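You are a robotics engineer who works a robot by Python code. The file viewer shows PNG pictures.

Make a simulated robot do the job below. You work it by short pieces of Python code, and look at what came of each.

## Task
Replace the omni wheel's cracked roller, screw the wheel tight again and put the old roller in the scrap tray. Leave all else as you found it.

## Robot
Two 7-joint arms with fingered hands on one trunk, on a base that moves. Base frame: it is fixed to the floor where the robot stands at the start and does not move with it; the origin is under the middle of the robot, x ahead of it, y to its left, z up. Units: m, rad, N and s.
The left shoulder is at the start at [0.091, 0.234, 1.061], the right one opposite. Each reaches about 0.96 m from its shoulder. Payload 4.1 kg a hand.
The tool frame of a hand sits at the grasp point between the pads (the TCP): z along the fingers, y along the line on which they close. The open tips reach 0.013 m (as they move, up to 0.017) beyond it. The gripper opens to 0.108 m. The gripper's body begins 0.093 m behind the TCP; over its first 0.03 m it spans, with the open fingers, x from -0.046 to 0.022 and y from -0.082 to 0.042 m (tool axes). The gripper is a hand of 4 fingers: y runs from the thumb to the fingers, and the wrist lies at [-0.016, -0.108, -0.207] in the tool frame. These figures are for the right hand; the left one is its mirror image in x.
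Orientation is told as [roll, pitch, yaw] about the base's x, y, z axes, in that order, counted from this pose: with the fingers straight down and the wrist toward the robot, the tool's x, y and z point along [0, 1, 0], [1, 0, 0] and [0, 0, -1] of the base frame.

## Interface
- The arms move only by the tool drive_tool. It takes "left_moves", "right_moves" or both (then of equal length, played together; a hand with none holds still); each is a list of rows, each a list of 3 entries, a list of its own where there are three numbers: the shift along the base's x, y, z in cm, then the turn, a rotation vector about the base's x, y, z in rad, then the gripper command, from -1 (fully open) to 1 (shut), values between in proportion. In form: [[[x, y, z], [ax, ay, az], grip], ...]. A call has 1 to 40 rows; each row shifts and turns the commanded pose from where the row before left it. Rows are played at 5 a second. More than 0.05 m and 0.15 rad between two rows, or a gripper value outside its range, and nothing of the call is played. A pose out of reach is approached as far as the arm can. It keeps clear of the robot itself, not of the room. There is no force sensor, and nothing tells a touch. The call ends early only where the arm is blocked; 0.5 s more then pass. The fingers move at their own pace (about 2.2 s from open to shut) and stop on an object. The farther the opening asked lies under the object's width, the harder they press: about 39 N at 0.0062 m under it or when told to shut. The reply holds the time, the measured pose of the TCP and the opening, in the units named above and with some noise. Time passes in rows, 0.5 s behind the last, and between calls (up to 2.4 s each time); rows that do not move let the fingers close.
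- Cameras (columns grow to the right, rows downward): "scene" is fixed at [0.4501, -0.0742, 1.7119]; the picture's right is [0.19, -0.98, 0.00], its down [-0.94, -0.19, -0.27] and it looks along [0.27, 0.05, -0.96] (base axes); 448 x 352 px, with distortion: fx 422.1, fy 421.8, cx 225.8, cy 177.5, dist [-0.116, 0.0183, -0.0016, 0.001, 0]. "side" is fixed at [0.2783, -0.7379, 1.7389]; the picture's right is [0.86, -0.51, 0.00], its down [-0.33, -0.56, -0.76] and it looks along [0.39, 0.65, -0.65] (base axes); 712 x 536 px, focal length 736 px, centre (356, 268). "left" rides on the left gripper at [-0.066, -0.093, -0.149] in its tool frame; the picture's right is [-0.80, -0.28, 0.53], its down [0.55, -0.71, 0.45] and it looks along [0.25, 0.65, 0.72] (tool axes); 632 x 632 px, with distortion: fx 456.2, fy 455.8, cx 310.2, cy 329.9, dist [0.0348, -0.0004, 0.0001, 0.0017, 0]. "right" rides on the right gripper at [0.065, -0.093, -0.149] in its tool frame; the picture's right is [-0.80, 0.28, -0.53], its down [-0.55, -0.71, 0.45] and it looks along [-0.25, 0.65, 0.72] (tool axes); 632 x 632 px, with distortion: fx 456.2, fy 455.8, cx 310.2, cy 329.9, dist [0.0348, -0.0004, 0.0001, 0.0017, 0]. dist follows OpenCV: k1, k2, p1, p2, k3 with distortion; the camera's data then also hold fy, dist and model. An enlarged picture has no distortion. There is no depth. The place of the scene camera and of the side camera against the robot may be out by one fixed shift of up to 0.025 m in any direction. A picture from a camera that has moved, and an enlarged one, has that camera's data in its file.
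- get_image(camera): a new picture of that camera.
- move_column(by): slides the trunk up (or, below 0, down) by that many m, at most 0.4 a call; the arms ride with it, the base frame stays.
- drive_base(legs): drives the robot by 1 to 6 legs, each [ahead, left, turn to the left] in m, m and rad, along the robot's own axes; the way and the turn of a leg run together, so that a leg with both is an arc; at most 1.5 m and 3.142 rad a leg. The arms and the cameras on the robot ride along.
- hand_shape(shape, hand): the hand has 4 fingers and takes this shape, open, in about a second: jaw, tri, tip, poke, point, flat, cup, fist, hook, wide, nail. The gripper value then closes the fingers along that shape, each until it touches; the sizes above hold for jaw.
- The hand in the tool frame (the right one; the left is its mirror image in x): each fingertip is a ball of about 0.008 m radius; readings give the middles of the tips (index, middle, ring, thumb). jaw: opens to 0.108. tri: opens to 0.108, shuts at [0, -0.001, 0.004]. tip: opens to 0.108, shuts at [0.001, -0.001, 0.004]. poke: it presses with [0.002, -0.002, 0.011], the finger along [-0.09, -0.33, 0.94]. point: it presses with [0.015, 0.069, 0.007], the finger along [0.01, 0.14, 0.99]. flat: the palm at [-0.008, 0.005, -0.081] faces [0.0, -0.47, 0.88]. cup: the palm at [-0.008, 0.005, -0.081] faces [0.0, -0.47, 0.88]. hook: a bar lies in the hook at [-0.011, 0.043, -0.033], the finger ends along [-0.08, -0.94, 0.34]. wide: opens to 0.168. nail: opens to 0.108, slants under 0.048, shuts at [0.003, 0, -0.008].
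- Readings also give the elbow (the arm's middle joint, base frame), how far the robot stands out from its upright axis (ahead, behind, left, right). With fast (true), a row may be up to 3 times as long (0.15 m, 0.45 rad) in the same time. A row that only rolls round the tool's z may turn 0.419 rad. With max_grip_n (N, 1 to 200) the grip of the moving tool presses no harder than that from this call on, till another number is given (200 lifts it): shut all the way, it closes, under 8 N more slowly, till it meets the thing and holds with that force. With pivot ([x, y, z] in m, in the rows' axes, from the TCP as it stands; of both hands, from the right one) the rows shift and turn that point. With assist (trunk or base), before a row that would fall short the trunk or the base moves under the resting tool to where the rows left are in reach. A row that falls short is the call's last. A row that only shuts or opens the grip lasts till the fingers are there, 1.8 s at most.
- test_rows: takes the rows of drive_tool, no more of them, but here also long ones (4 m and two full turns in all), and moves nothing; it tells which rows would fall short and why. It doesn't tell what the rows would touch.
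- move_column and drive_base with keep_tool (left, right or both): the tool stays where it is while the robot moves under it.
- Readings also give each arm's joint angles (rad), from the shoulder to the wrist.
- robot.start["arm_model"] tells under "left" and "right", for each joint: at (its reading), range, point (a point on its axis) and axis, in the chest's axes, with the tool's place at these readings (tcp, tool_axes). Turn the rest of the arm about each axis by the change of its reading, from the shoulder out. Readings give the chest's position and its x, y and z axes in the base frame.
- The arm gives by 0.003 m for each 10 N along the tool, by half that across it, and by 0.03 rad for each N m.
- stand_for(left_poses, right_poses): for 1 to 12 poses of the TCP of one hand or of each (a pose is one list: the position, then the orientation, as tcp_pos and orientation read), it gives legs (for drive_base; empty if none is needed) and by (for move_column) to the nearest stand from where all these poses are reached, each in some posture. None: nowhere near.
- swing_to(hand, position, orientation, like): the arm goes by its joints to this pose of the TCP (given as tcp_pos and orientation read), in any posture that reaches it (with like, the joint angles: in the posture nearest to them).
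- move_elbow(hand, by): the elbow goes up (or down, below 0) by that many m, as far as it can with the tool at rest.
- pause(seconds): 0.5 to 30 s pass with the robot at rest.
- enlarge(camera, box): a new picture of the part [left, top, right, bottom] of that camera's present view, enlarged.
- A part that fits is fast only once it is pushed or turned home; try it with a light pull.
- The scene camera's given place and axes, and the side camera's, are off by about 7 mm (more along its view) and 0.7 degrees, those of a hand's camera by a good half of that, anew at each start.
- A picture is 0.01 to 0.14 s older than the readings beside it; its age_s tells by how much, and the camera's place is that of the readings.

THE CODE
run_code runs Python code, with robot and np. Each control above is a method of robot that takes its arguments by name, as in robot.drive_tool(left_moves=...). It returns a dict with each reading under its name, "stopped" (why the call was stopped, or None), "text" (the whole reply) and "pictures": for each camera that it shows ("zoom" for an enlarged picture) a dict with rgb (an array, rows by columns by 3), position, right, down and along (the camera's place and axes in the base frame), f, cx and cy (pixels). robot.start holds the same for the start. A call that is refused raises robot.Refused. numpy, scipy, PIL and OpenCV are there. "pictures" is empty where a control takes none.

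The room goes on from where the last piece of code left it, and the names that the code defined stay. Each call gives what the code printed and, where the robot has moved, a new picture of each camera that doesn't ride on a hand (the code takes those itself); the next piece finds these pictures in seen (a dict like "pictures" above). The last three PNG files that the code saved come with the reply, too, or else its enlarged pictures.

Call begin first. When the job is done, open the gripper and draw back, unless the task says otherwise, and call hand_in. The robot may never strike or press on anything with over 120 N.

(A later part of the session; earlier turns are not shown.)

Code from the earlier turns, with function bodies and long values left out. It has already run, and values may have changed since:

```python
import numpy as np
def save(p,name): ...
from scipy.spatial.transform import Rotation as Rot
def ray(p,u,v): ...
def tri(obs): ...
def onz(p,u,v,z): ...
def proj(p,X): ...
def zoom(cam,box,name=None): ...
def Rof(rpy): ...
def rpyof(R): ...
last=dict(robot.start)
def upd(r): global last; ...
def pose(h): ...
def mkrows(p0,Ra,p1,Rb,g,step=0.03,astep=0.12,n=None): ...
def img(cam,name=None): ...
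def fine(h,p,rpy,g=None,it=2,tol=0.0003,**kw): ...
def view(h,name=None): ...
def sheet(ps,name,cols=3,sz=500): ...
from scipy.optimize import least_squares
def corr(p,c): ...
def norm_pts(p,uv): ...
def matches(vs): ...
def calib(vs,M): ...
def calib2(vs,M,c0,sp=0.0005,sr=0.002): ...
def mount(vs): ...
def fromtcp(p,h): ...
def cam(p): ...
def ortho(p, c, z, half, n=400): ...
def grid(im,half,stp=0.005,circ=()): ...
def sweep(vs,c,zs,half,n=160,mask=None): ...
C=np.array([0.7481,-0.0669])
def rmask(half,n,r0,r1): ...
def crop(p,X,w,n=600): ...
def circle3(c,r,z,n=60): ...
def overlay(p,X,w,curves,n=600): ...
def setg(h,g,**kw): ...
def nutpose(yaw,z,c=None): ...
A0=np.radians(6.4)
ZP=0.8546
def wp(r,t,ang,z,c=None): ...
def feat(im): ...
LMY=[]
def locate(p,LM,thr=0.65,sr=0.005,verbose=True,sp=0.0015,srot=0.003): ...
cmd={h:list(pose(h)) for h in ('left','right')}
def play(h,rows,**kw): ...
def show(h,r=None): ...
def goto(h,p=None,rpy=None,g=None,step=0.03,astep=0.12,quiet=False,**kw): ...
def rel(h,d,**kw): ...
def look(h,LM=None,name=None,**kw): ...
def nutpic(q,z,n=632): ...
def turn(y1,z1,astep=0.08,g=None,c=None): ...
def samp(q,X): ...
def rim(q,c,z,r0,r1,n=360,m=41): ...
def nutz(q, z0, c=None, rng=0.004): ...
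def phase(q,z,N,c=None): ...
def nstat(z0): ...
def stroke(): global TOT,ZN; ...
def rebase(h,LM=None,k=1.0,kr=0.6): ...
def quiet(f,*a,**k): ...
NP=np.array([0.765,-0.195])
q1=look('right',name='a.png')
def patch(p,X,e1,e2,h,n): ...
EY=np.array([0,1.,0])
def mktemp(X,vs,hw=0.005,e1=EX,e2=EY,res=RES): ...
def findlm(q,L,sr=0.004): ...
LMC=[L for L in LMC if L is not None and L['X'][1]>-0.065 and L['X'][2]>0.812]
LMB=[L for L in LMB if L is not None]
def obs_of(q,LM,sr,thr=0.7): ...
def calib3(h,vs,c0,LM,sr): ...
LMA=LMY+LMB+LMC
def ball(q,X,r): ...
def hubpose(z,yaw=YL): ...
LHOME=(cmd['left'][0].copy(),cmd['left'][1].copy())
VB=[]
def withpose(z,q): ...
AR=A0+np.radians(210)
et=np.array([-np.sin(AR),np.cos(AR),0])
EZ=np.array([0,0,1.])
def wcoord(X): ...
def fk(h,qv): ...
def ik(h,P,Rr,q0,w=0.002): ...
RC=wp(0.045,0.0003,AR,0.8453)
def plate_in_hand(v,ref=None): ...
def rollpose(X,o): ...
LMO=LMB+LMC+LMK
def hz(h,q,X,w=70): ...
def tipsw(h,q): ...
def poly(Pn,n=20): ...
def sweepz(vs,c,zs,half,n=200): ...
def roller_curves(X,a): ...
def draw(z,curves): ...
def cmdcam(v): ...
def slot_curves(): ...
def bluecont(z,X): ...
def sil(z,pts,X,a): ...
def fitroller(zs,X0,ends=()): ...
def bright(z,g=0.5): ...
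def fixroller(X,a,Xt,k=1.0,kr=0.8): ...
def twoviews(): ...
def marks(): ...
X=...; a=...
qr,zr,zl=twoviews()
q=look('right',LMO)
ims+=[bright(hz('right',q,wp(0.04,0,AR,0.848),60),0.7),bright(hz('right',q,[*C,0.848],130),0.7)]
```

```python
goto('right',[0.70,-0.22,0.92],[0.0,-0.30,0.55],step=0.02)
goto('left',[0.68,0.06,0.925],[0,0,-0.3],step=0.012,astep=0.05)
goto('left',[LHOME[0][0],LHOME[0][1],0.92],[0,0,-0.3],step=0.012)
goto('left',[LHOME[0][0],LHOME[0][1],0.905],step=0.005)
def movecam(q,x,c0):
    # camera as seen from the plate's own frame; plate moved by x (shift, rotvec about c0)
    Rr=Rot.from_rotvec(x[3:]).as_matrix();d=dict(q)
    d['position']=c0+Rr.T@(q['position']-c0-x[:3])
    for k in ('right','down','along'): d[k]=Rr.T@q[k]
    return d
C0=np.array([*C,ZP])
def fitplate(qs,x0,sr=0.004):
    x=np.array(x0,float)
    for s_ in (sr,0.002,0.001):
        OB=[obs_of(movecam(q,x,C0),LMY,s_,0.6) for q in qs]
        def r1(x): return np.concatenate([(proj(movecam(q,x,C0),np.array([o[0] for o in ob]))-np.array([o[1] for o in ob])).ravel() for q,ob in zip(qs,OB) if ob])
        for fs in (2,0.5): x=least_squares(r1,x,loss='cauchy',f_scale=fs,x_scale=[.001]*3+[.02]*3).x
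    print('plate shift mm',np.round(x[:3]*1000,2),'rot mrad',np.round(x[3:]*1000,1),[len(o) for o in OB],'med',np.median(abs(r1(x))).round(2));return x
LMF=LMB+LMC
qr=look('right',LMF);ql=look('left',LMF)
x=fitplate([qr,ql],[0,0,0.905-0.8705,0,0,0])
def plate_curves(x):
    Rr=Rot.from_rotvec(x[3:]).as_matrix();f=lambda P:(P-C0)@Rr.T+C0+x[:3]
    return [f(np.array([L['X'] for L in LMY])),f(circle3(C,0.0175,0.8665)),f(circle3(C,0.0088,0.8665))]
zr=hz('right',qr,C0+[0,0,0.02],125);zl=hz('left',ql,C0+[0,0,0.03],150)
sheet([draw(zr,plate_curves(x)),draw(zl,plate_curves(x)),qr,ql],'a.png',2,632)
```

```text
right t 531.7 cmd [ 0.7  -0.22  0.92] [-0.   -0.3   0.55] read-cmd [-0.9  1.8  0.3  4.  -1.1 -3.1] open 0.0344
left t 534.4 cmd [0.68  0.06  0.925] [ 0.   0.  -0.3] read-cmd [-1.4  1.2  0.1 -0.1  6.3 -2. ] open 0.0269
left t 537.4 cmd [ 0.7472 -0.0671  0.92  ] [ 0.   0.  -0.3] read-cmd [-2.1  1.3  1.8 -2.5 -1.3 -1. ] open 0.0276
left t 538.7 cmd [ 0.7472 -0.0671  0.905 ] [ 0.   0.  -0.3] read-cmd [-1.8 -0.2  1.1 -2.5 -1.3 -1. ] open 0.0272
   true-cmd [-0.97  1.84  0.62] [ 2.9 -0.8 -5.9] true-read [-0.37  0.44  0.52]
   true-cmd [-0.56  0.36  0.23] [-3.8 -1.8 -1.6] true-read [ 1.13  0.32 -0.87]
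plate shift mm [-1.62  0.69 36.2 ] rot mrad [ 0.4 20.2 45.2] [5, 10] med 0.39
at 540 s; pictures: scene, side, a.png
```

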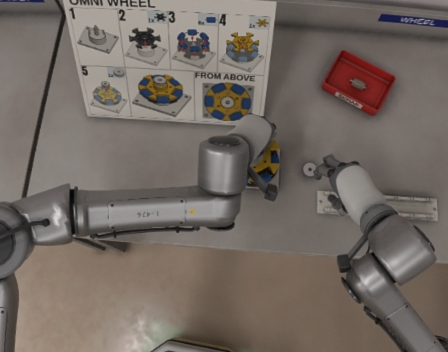

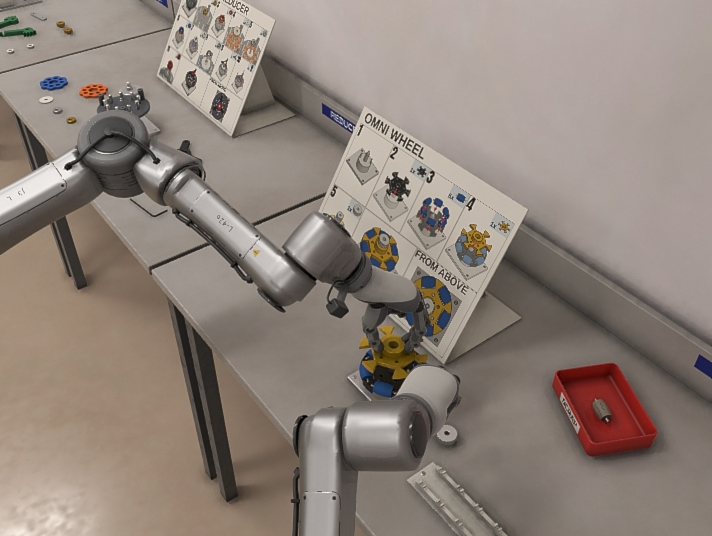

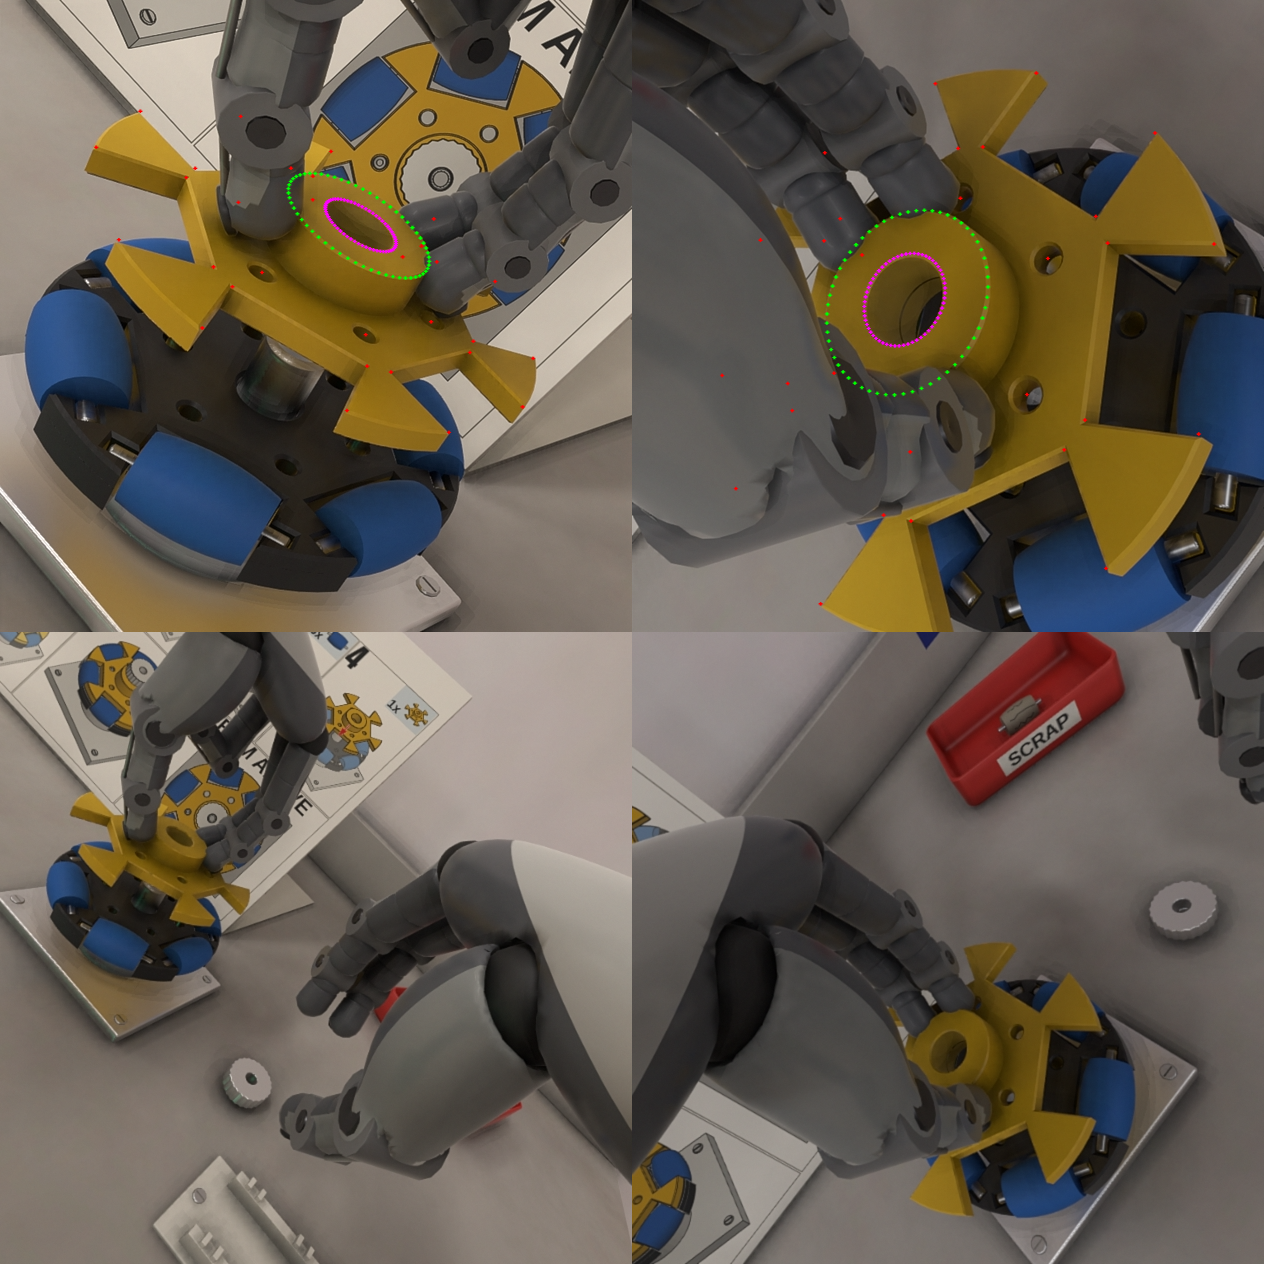

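```python
for ang in (120,300):
    best=[]
    X=wp(0.025,0,A0+np.radians(ang),0.854)
    zz=sweep(VB,X,np.arange(0.851,0.858,0.0002),0.003,60);print(zz)
sheet([grid(ortho(v,wp(0.025,0,A0+np.radians(ang),0),0.8538,0.005,300),0.005,0.001,circ=(0.002,)) for ang in (120,300) for v in (VB[1],VB[2],VB[4],q)],'b.png',4,300)
def fixplate(x,dz,k=1.0,yaw_t=0.0):
    X=C0+x[:3];rv=-(x[3:]-[0,0,yaw_t])*k;Rr=Rot.from_rotvec(rv).as_matrix()
    P,R=cmd['left'];Xt=np.array([X[0]-k*x[0],X[1]-k*x[1],ZP+dz]);Pn=Xt+Rr@(P-X)
    return goto('left',Pn,rpyof(Rr@R),step=0.002,astep=0.02)
def platelook(x0):
    qr=look('right',LMF);ql=look('left',LMF)
    x=fitplate([qr,ql],x0,0.003)
    zr=hz('right',qr,C0+[0,0,x[2]/2],110);zl=hz('left',ql,C0+[0,0,x[2]],150)
    return x,zr,zl
fixplate(x,0.024)
x,zr,zl=platelook([0,0,0.024,0,0,0])
sheet([draw(zr,plate_curves(x)),draw(zl,plate_curves(x))],'a.png',2,700)
```

```text
(np.float64(0.8531999999999997), np.float64(0.8575610389469903))
(np.float64(0.8535999999999997), np.float64(0.8542319214726302))
left t 541.6 cmd [ 0.7485 -0.0679  0.8928] [ 0.006  -0.0193 -0.3453] read-cmd [-1.2 -0.1  0.7  2.7  4.6  4.3] open 0.0272
   true-cmd [-0.94  1.89  0.58] [ 2.9 -0.9 -5.9] true-read [-0.34  0.49  0.48]
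   true-cmd [-0.78 -0.55  0.72] [2.1 4.7 4.6] true-read [ 0.4  -0.5  -0.17]
plate shift mm [-0.67 -0.8  24.86] rot mrad [ 4.3 20.6  8. ] [6, 9] med 0.21
at 543 s; pictures: scene, side, b.png, a.png
```

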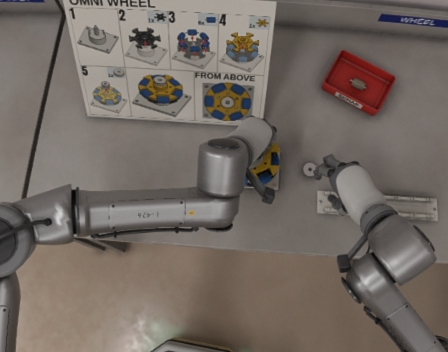

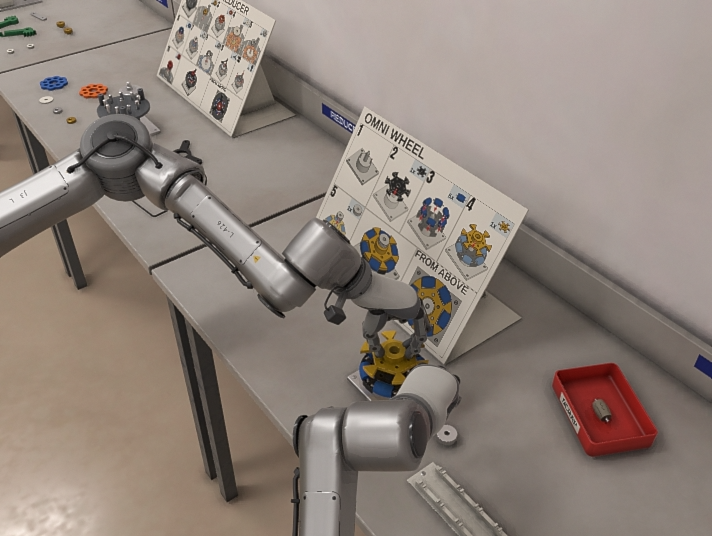

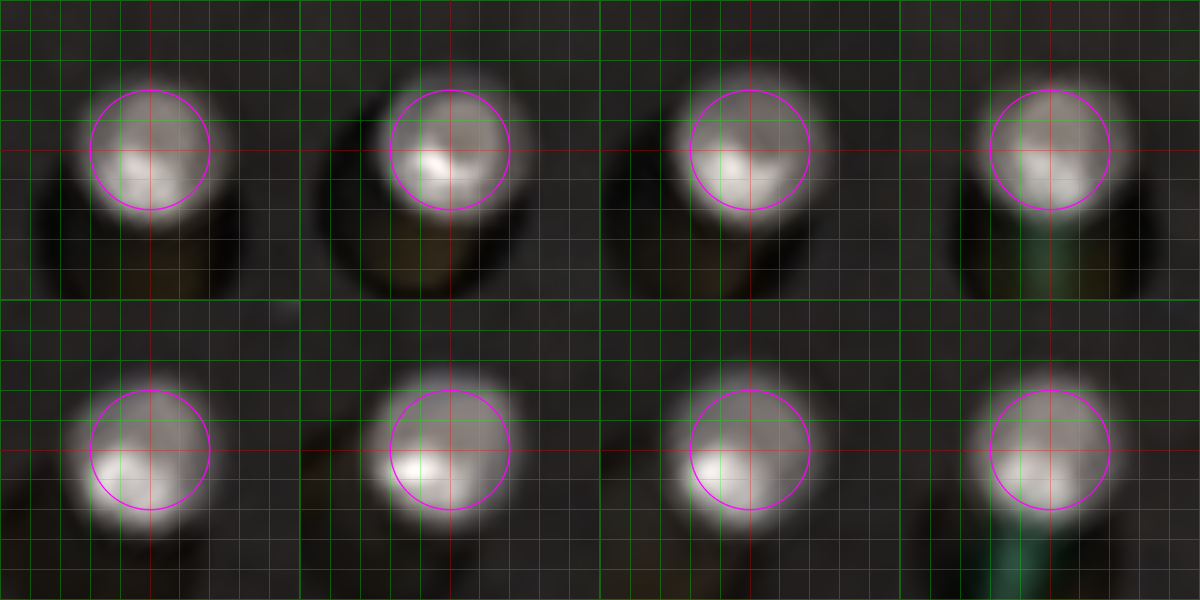

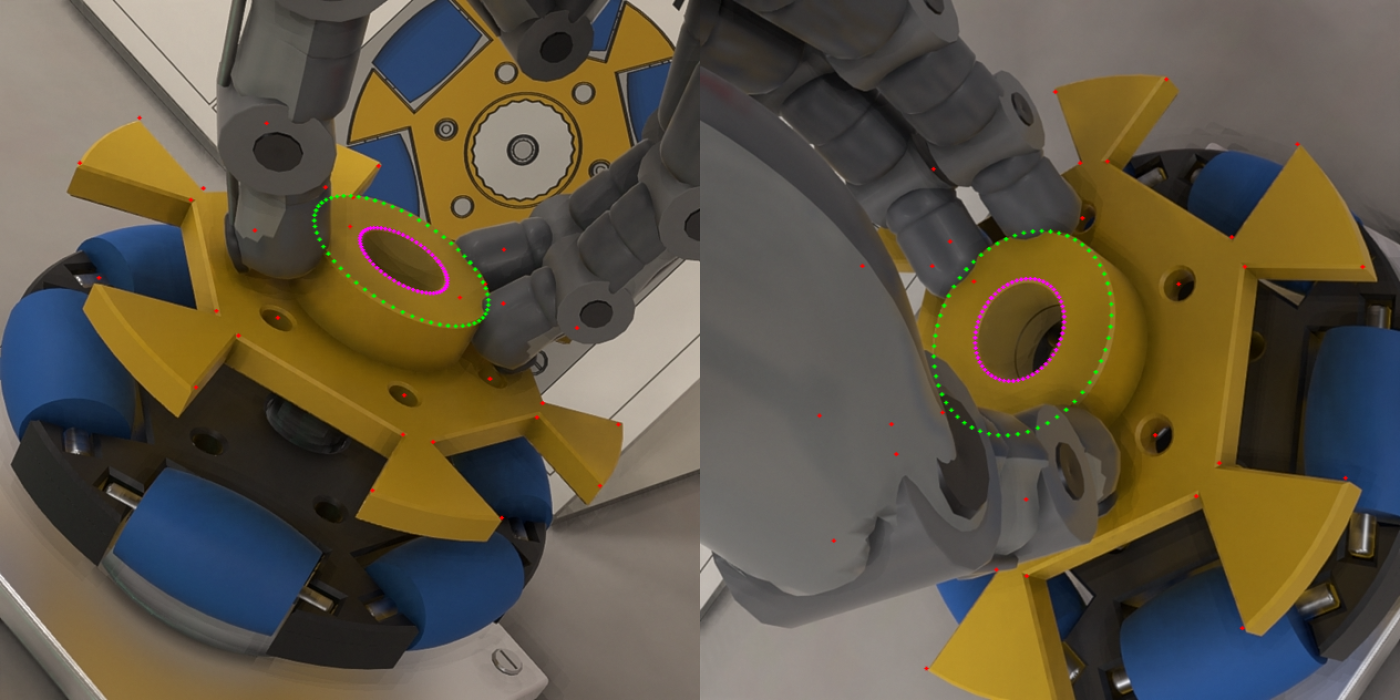

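```python
x[3:5]=0
fixplate(x,0.019,k=0.9)
x,zr,zl=platelook([0,0,0.019,0,0,0]);ims=[draw(zr,plate_curves(x)),draw(zl,plate_curves(x))]
x[3:5]=0
fixplate(x,0.011,k=0.7)
x,zr,zl=platelook([0,0,0.011,0,0,0]);ims+=[draw(zr,plate_curves(x)),draw(zl,plate_curves(x))]
sheet(ims,'a.png',2,632);print(last['left_fingertips'])
```

```text
left t 543.7 cmd [ 0.7491 -0.0671  0.887 ] [ 0.006  -0.0193 -0.3525] read-cmd [-1.7  0.1 -0.3  3.8  7.4  0.5] open 0.027
   true-cmd [-0.99  1.81  0.61] [ 2.6 -0.9 -5.8] true-read [-0.39  0.41  0.51]
   true-cmd [-0.67  0.43  0.32] [2.9 6.9 2.6] true-read [0.91 0.29 0.48]
plate shift mm [ 0.92  0.74 17.53] rot mrad [-19.   -4.2 -19.6] [5, 10] med 0.35
left t 546.0 cmd [ 0.7485 -0.0677  0.8804] [ 0.006  -0.0193 -0.3387] read-cmd [-0.6  0.5  1.3 -2.2 -3.2 -3.3] open 0.0275
   true-cmd [-0.94  1.8   0.54] [ 2.9 -1.  -5.6] true-read [-0.34  0.4   0.44]
   true-cmd [-0.27 -0.06  1.08] [-3.2 -3.3 -2.6] true-read [ 0.29 -0.52 -0.19]
plate shift mm [ 0.37 -0.15 12.38] rot mrad [ -4.5 -17.3   3.3] [6, 11] med 0.17
[[-0.0099, 0.0205, 0.0036], [0.0091, 0.0224, 0.0032], [0.0269, -0.0035, -0.0717], [0.0009, -0.0227, 0.0032]]
at 547 s; pictures: scene, side, a.png
```

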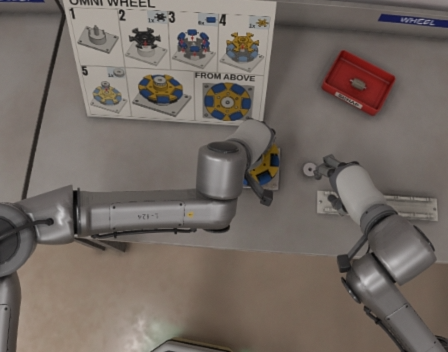

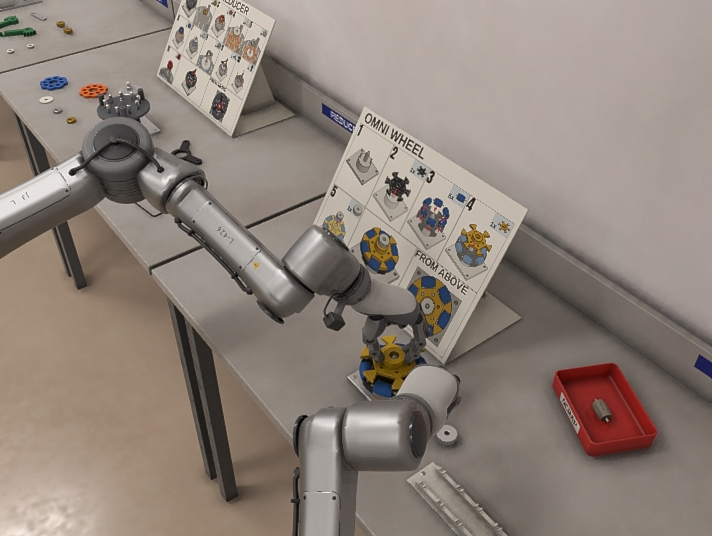

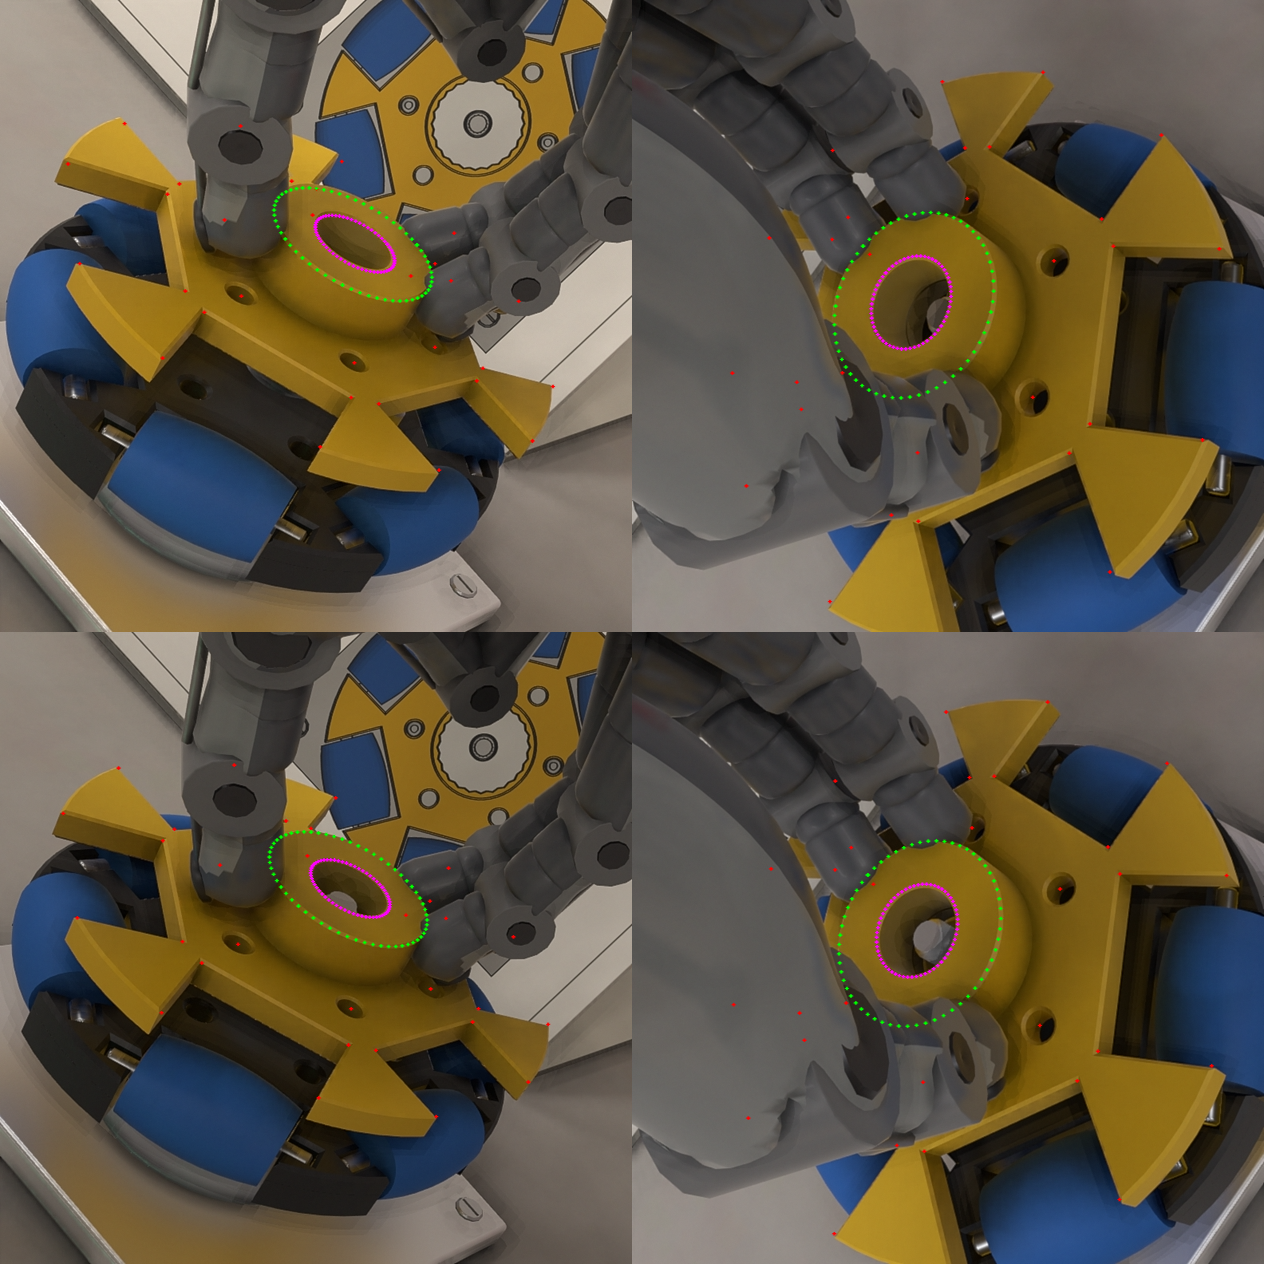

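```python
fixplate(x,0.0075,k=0.8)
x,zr,zl=platelook([0,0,0.0075,0,0,0]);ims=[draw(zr,plate_curves(x)),draw(zl,plate_curves(x))]
rel('left',[0,0,0.003-x[2]],step=0.001)
x,zr,zl=platelook([0,0,0.003,0,0,0]);ims+=[draw(zr,plate_curves(x)),draw(zl,plate_curves(x))]
sheet(ims,'a.png',2,632);print(last['left_fingertips'])
```

```text
left t 548.3 cmd [ 0.7483 -0.0676  0.8755] [ 0.0047 -0.005  -0.3414] read-cmd [-0.5  1.   0.4 -0.3  4.4 -0.6] open 0.0268
   true-cmd [-0.93  1.81  0.58] [ 2.9 -0.8 -5.6] true-read [-0.43  0.41  0.48]
locate: too few
   true-cmd [-0.55  0.99  0.45] [-0.3  4.4 -0.6] true-read [0. 0. 0.]
plate shift mm [0.15 0.61 7.07] rot mrad [-1.7 -6.4 -7.2] [9, 11] med 0.24
left t 550.8 cmd [ 0.7483 -0.0676  0.8715] [ 0.0047 -0.005  -0.3414] read-cmd [-1.1 -0.2  0.9 -0.3  4.4 -0.6] open 0.0269
   true-cmd [-0.85  1.95  0.55] [ 2.9 -0.6 -5.6] true-read [-0.45  0.45  0.55]
locate: too few
   true-cmd [-1.25 -0.31  0.72] [-0.3  4.4 -0.6] true-read [0. 0. 0.]
plate shift mm [-0.85 -0.41  4.28] rot mrad [9.6 6.3 1.8] [10, 10] med 0.15
[[-0.0108, 0.0204, 0.0042], [0.0091, 0.0224, 0.0032], [0.0269, -0.0035, -0.0717], [0.0007, -0.0226, 0.0029]]
at 552 s; pictures: scene, side, a.png
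```

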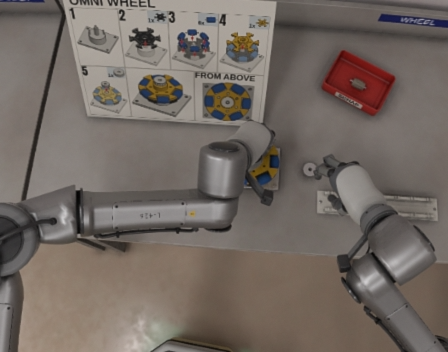

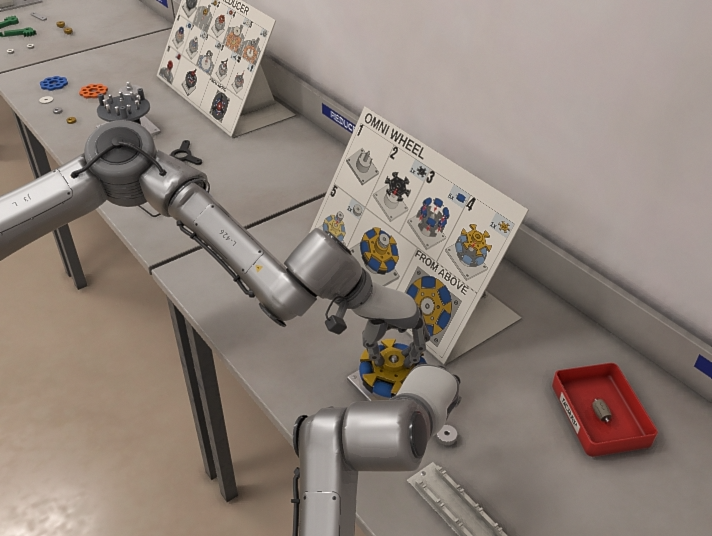

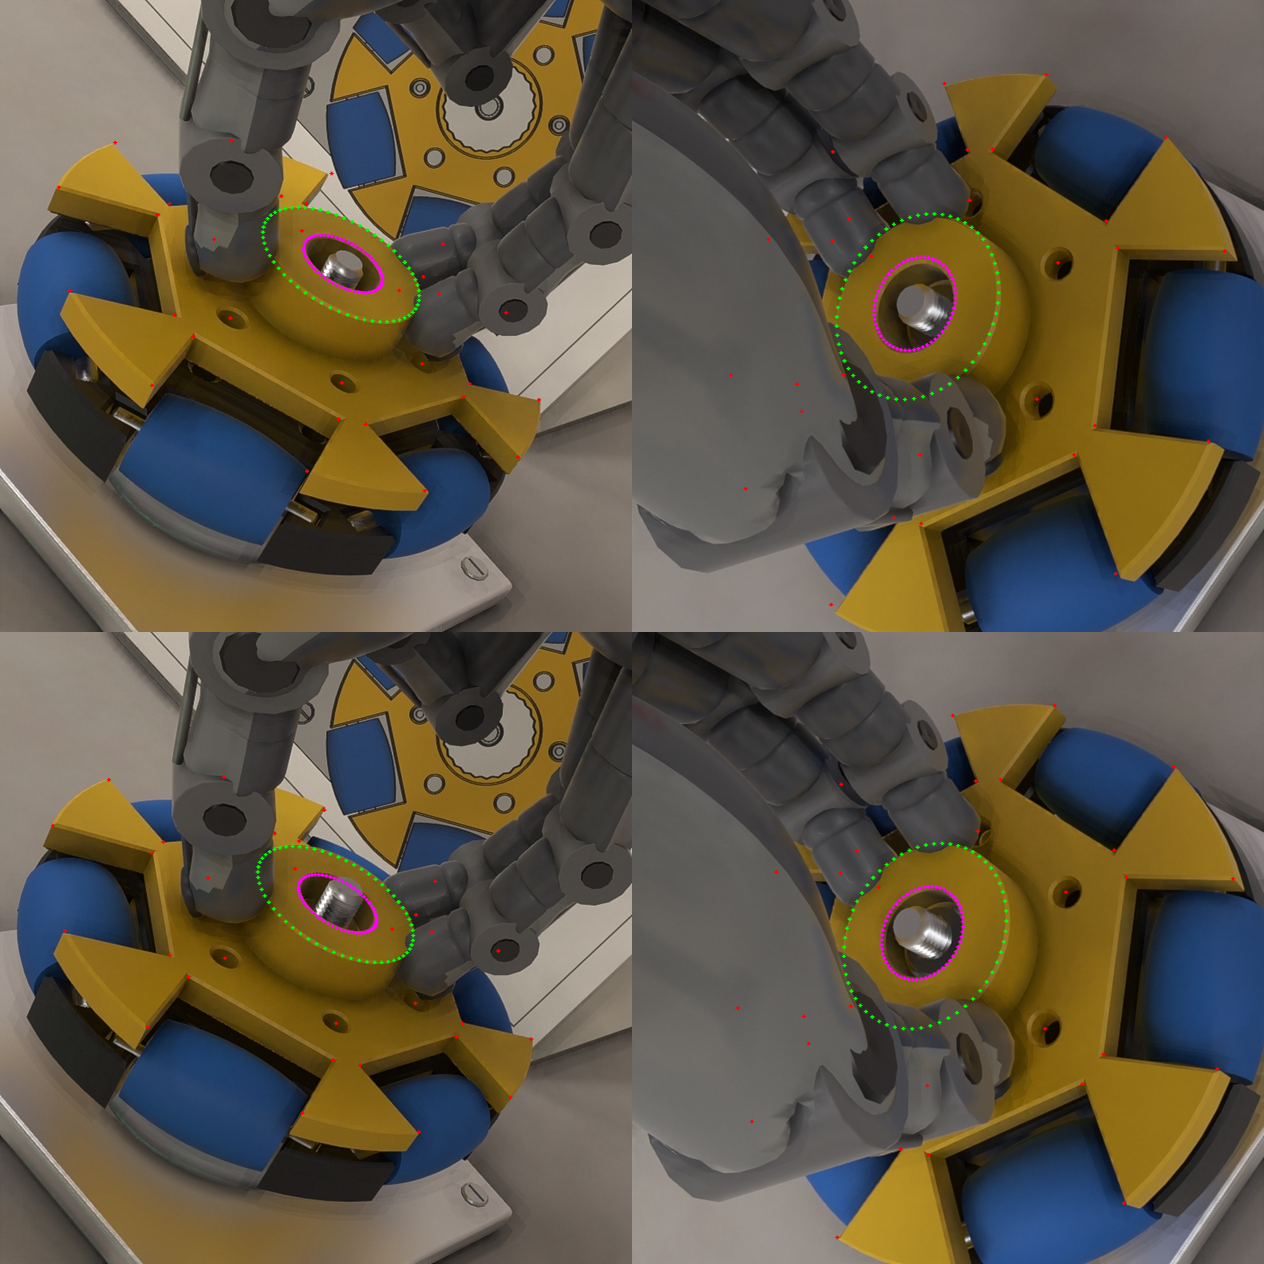

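```python
rel('left',[0.0002,0,-0.003],step=0.001)
x,zr,zl=platelook([0,0,0.001,0,0,0]);ims=[zr,zl]
rel('left',[0,0,-0.0018],step=0.001)
x,zr,zl=platelook([0,0,0.0,0,0,0]);ims+=[zr,zl]
sheet(ims,'a.png',2,632);print(last['left_fingertips'])
```

```text
left t 553.1 cmd [ 0.7485 -0.0676  0.8685] [ 0.0047 -0.005  -0.3414] read-cmd [-1.4  0.3  1.1 -0.3  4.4 -0.6] open 0.0275
   true-cmd [-1.01  1.87  0.61] [ 2.9 -0.7 -5.8] true-read [-0.41  0.37  0.51]
   true-cmd [-0.71 -0.37  0.5 ] [-0.6  5.5 -0.6] true-read [ 0.74 -0.66 -0.72]
plate shift mm [-0.14 -0.42  0.02] rot mrad [-2.3 -2.6 -2. ] [11, 13] med 0.27
left t 555.1 cmd [ 0.7485 -0.0676  0.8667] [ 0.0047 -0.005  -0.3414] read-cmd [-0.8  0.2  1.7 -1.   2.5 -0.6] open 0.0259
   true-cmd [-1.08  1.74  0.6 ] [ 3.  -0.8 -5.6] true-read [-0.38  0.34  0.5 ]
   true-cmd [-0.79  0.18  1.25] [-0.9  2.5 -0.4] true-read [ 0.06 -0.01 -0.07]
plate shift mm [ 0.31 -0.14 -0.37] rot mrad [0.  0.9 5.3] [11, 13] med 0.18
[[-0.01, 0.0182, 0.0036], [0.009, 0.0204, 0.0047], [0.0269, -0.0035, -0.0717], [0.0006, -0.0193, 0.0017]]
at 556 s; pictures: scene, side, a.png
```

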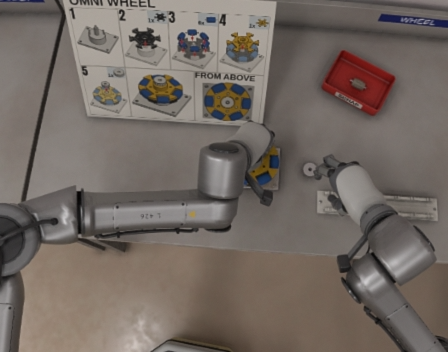

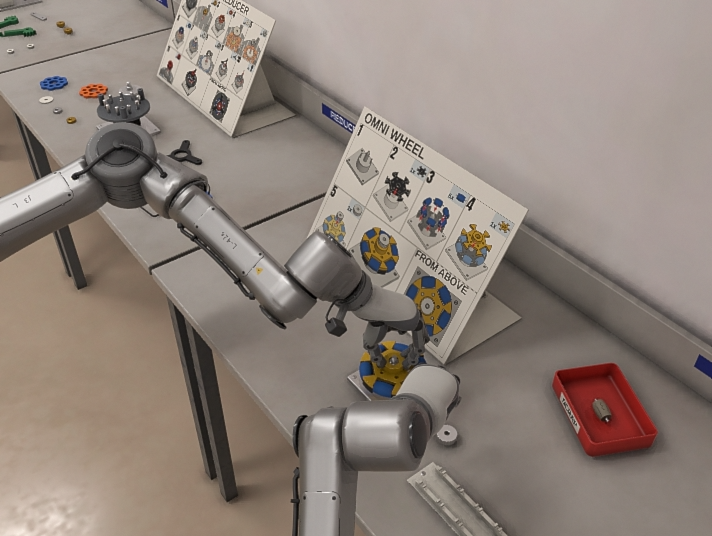

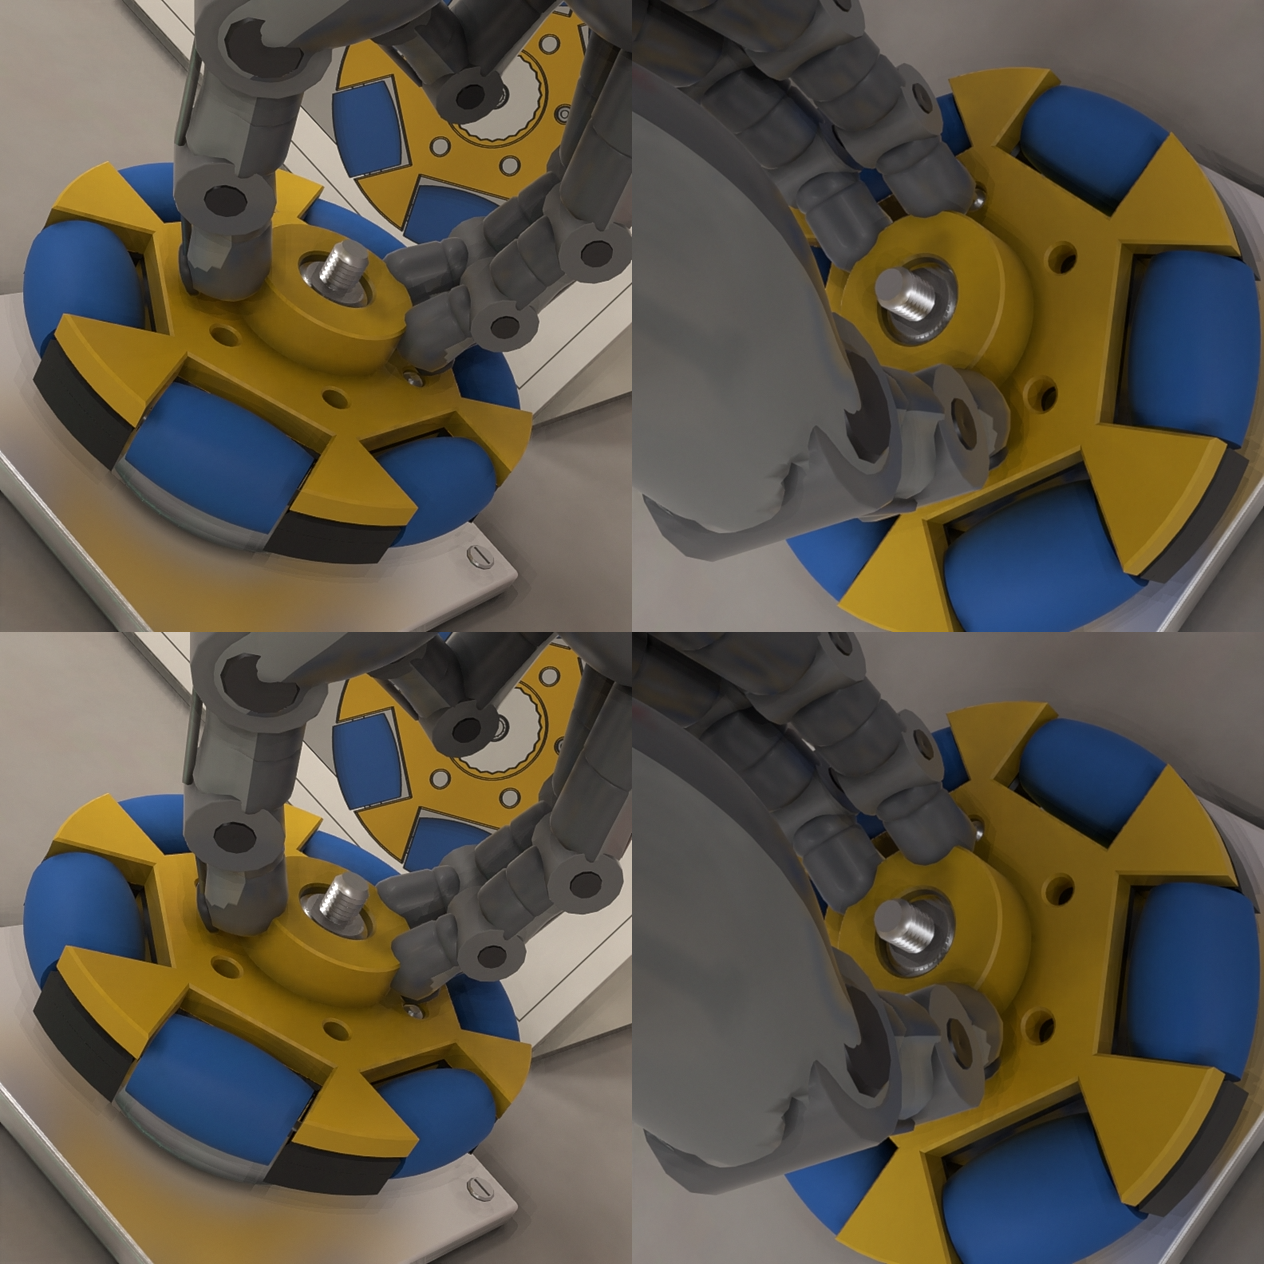

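```python
rel('left',[0,0,0.0015])
setg('left',0.26)
rel('left',[0,0,0.03],step=0.005)
goto('left',[0.72,-0.02,0.94],[0,0,-0.3]);ql=look('left',LMF);qr=look('right',LMF)
x=fitplate([qr,ql],np.zeros(6),0.003)
qlA=ql;qrA=qr
goto('left',[0.62,0.12,0.93],[-0.3,-0.2,-0.7])
goto('right',[0.755,-0.19,0.88],[0,0,0.3],g=0.1);qr2=rebase('right',LMA)
vs=[qlA,qrA,qr2,q1]
zz=sweep(vs,NP,np.arange(0.810,0.820,0.0002),0.02,160,rmask(0.02,160,0,0.0175));print(zz)
sheet([grid(ortho(v,NP,0.8151,0.025,500),0.025,circ=(0.0045,0.016)) for v in vs],'a.png',2,500)
```

```text
left t 556.8 cmd [ 0.7485 -0.0676  0.8682] [ 0.0047 -0.005  -0.3414] read-cmd [-0.8  0.2  0.4 -0.3  4.4 -0.6] open 0.0244
left t 560.3 cmd [ 0.7485 -0.0676  0.8982] [ 0.0047 -0.005  -0.3414] read-cmd [-1.2  0.3  1.8 -0.3  4.4 -0.6] open 0.0405
left t 561.4 cmd [ 0.72 -0.02  0.94] [ 0.   0.  -0.3] read-cmd [-1.3 -0.5  0.4  1.  -0.3  0. ] open 0.0403
   true-cmd [-2.01 -0.4  -0.24] [-0.6  1.3 -0.2] true-read [-0.31 -0.2  -1.04]
   true-cmd [-0.98  1.84  0.8 ] [ 2.7 -0.5 -5.6] true-read [-0.38  0.34  0.6 ]
plate shift mm [ 0.2   0.06 -0.21] rot mrad [-2.2 -1.3  4.5] [18, 27] med 0.17
left t 564.0 cmd [0.62 0.12 0.93] [-0.3 -0.2 -0.7] read-cmd [-1.9  1.4  2.5  0.4 -5.6  6.8] open 0.0403
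right t 565.3 cmd [ 0.755 -0.19   0.88 ] [0.  0.  0.3] read-cmd [ 0.7  1.8  0.3 -3.8  2.   3. ] open 0.0467
   true-cmd [0.   1.66 1.11] [-3.4 -1.9  2. ] true-read [-0.7  -0.14  0.91]
(np.float64(0.8147999999999995), np.float64(0.9334342210569923))
at 566 s; pictures: scene, side, a.png
```

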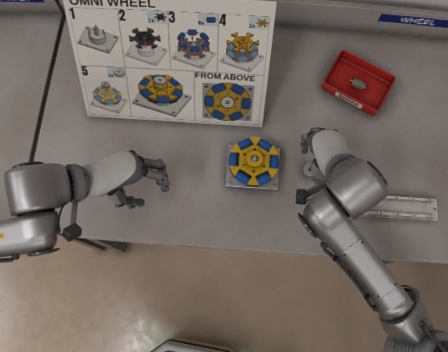

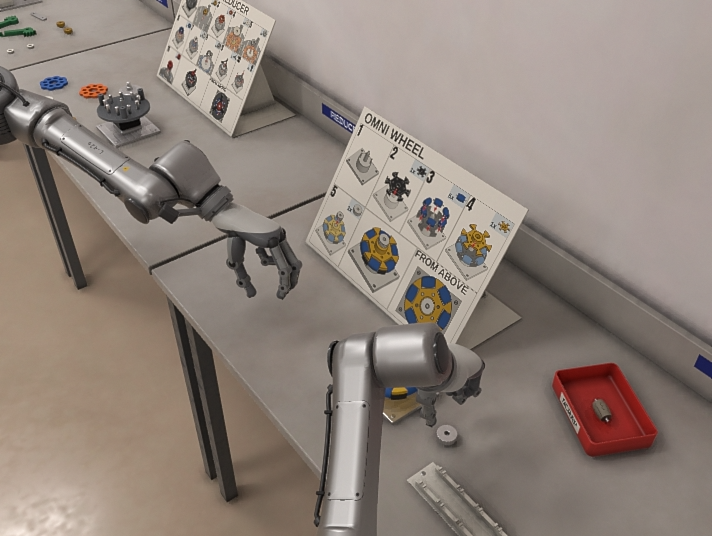

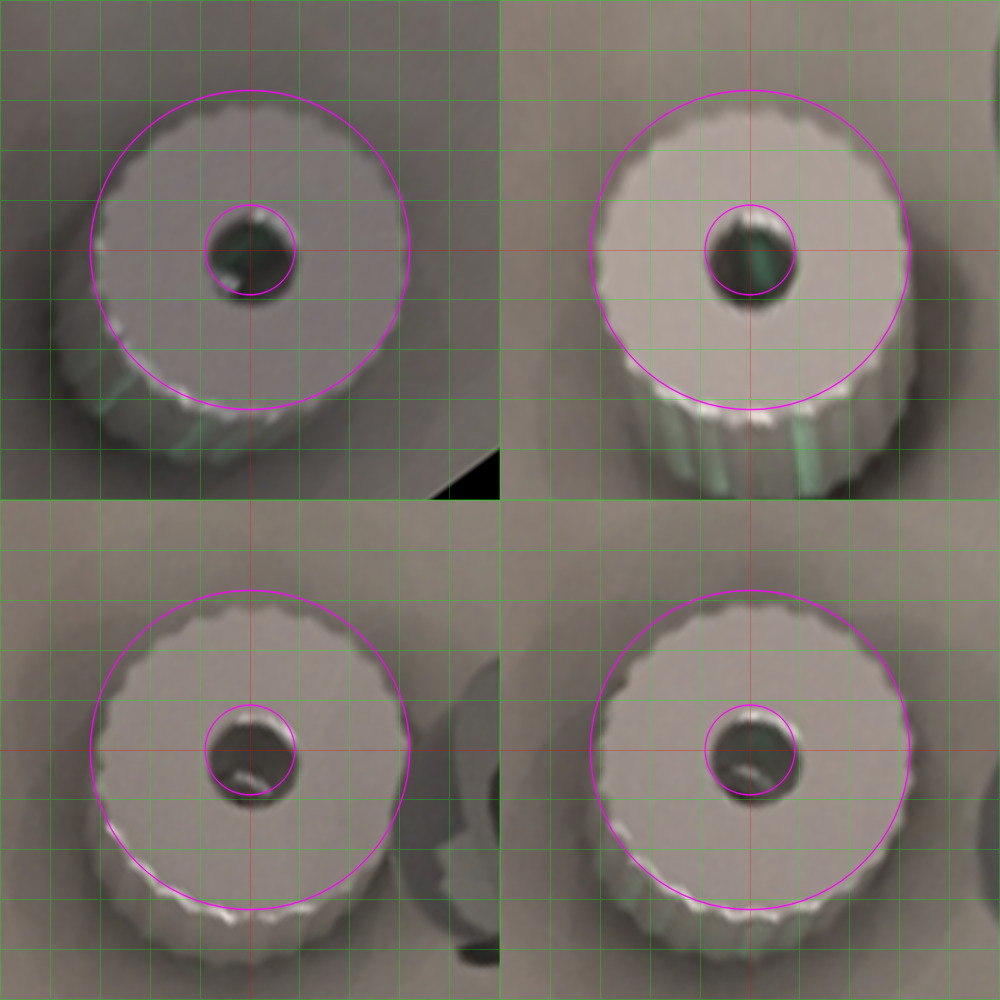

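```python
NP=np.array([0.7641,-0.1953])
goto('right',nutpose(0.3,0.83,NP),[0,0,0.3],step=0.012);q=rebase('right',LMA,k=0.7)
goto('right',nutpose(0.3,0.8150,NP),[0,0,0.3],step=0.004);q=look('right',LMA)
im1=overlay(q,[*NP,0.81],170,[circle3(NP,0.016,0.8148),tipsw('right',q)])
setg('right',1,max_grip_n=15);print(last['right_opening'],last['right_fingertips'])
q=look('right',LMA);im2=overlay(q,[*NP,0.81],170,[circle3(NP,0.016,0.8148),tipsw('right',q)])
rel('right',[0,0,0.02],step=0.004);q=look('right',LMA);print(last['right_opening'],last['right_fingertips'])
im3=overlay(q,q['tcp'][0],170,[circle3(q['tcp'][0],0.016,q['tcp'][0][2])])
sheet([im1,im2,im3],'a.png',3,450)
```

```text
right t 567.7 cmd [ 0.7635 -0.195   0.83  ] [0.  0.  0.3] read-cmd [ 1.  -0.8 -0.8 -3.2  0.1 -6. ] open 0.0467
   true-cmd [ 0.69 -1.28 -0.63] [ 0.1 -0.1 -6.7] true-read [-0.24 -0.55  0.17]
right t 569.3 cmd [ 0.7635 -0.195   0.815 ] [0.  0.  0.3] read-cmd [ 0.1  0.5  0.2 -4.1 -0.2  3. ] open 0.0467
   true-cmd [-0.49  0.83  1.28] [-2.5 -0.9  1. ] true-read [-0.42 -0.04  1.28]
0.0263 [[0.0087, 0.0168, 0.0037], [-0.0086, 0.0185, 0.0044], [-0.0281, -0.0076, -0.0608], [-0.0007, -0.0242, 0.0029]]
   true-cmd [-0.58  0.75  1.49] [-3.7 -1.5  0.7] true-read [-0.4  -0.12  1.39]
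right t 573.7 cmd [ 0.7635 -0.195   0.835 ] [0.  0.  0.3] read-cmd [ 0.1  0.8  0.6 -4.4  0.7  3. ] open 0.024
   true-cmd [-0.42  0.77  1.16] [-0.9  2.3  1. ] true-read [-0.54  0.1   0.76]
0.025 [[0.0106, 0.0159, 0.0046], [-0.0088, 0.0188, 0.0051], [-0.0271, -0.0039, -0.0712], [-0.0013, -0.0234, 0.0033]]
at 574 s; pictures: scene, side, a.png
```

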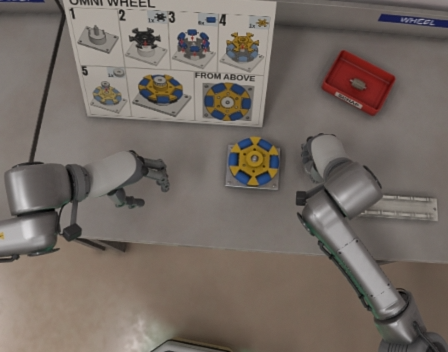

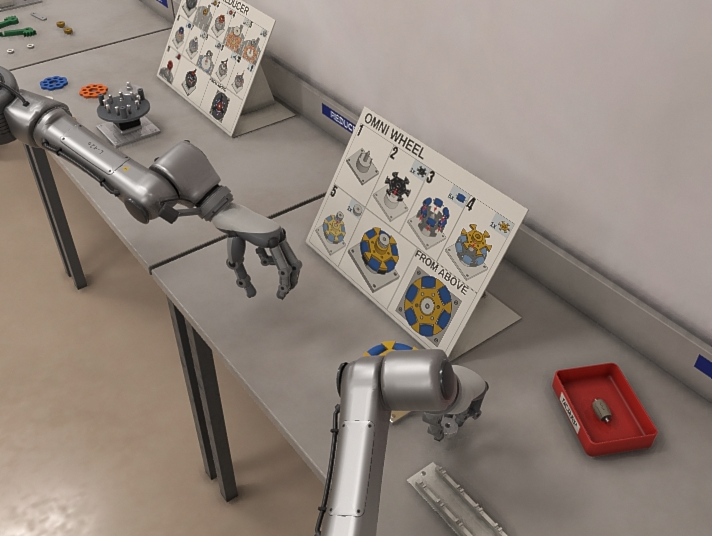

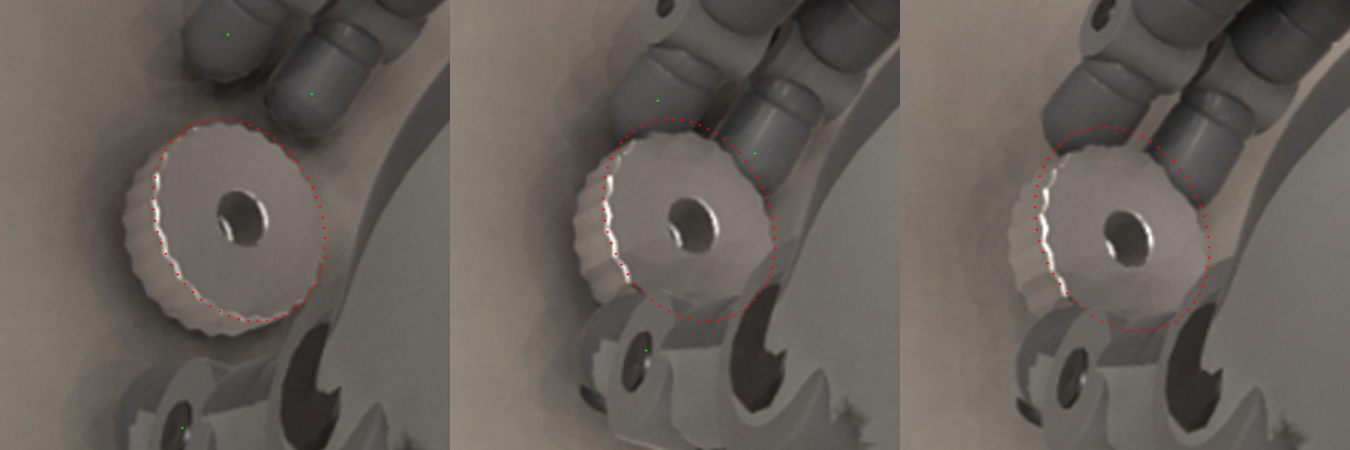

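```python
goto('right',[0.7635,-0.195,0.915],[0,0,0.5],step=0.02)
NOFF=np.array([-0.0005,-0.0015,0])
goto('right',nutpose(1.0,0.915),[0,0,1.0],step=0.015,astep=0.08);rebase('right',LMA)
goto('right',nutpose(1.0,0.900),[0,0,1.0],step=0.005);qr=rebase('right',LMA,k=0.7)
goto('left',[0.63,0.045,0.90],[-0.35,-0.35,-0.45],step=0.02);ql=look('left',LMA)
XN=qr['tcp'][0]+qr['tcp'][1]@NOFF
def nut_curves(X,a=EZ):
    b=np.cross(a,EY);b/=np.linalg.norm(b);c_=np.cross(a,b);t=np.linspace(0,2*np.pi,49)[:,None]
    ring=lambda s,r:X+s*a+r*(b*np.cos(t)+c_*np.sin(t))
    return [np.vstack([ring(0,0.0158),ring(0,0.0045)]),ring(-0.010,0.0158),ring(-0.015,0.009),circle3(C,0.004,0.8738,24)]
zr=hz('right',qr,XN-[0,0,0.01],65);zl=hz('left',ql,XN-[0,0,0.012],53)
sheet([draw(zr,nut_curves(XN)),draw(zl,nut_curves(XN)),qr,ql],'a.png',2,632)
```

```text
right t 575.8 cmd [ 0.7635 -0.195   0.915 ] [0.  0.  0.5] read-cmd [-0.2 -0.3  0.4  0.3  3.6  5. ] open 0.024
right t 578.3 cmd [ 0.7485 -0.0654  0.915 ] [-0. -0.  1.] read-cmd [ 1.   0.4 -0.2  2.5  2.  -1. ] open 0.0236
   true-cmd [1.72 0.51 0.45] [ 0.7  3.9 -1.7] true-read [0.61 0.14 0.55]
right t 580.1 cmd [ 0.7485 -0.0654  0.9   ] [-0.  0.  1.] read-cmd [-0.9  0.2 -0.4  3.3  1.4 -1. ] open 0.0252
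   true-cmd [-0.65  0.16 -0.14] [ 1.4  3.  -1.8] true-read [ 0.34 -0.2   0.46]
left t 582.9 cmd [0.63  0.045 0.9  ] [-0.35 -0.35 -0.45] read-cmd [-1.9 -0.4  1.6  0.   2.2 -0.3] open 0.0403
   true-cmd [-1.04 -1.02  1.54] [-0.4  3.7  0.7] true-read [ 0.86 -0.62 -0.06]
at 583 s; pictures: scene, side, a.png
```

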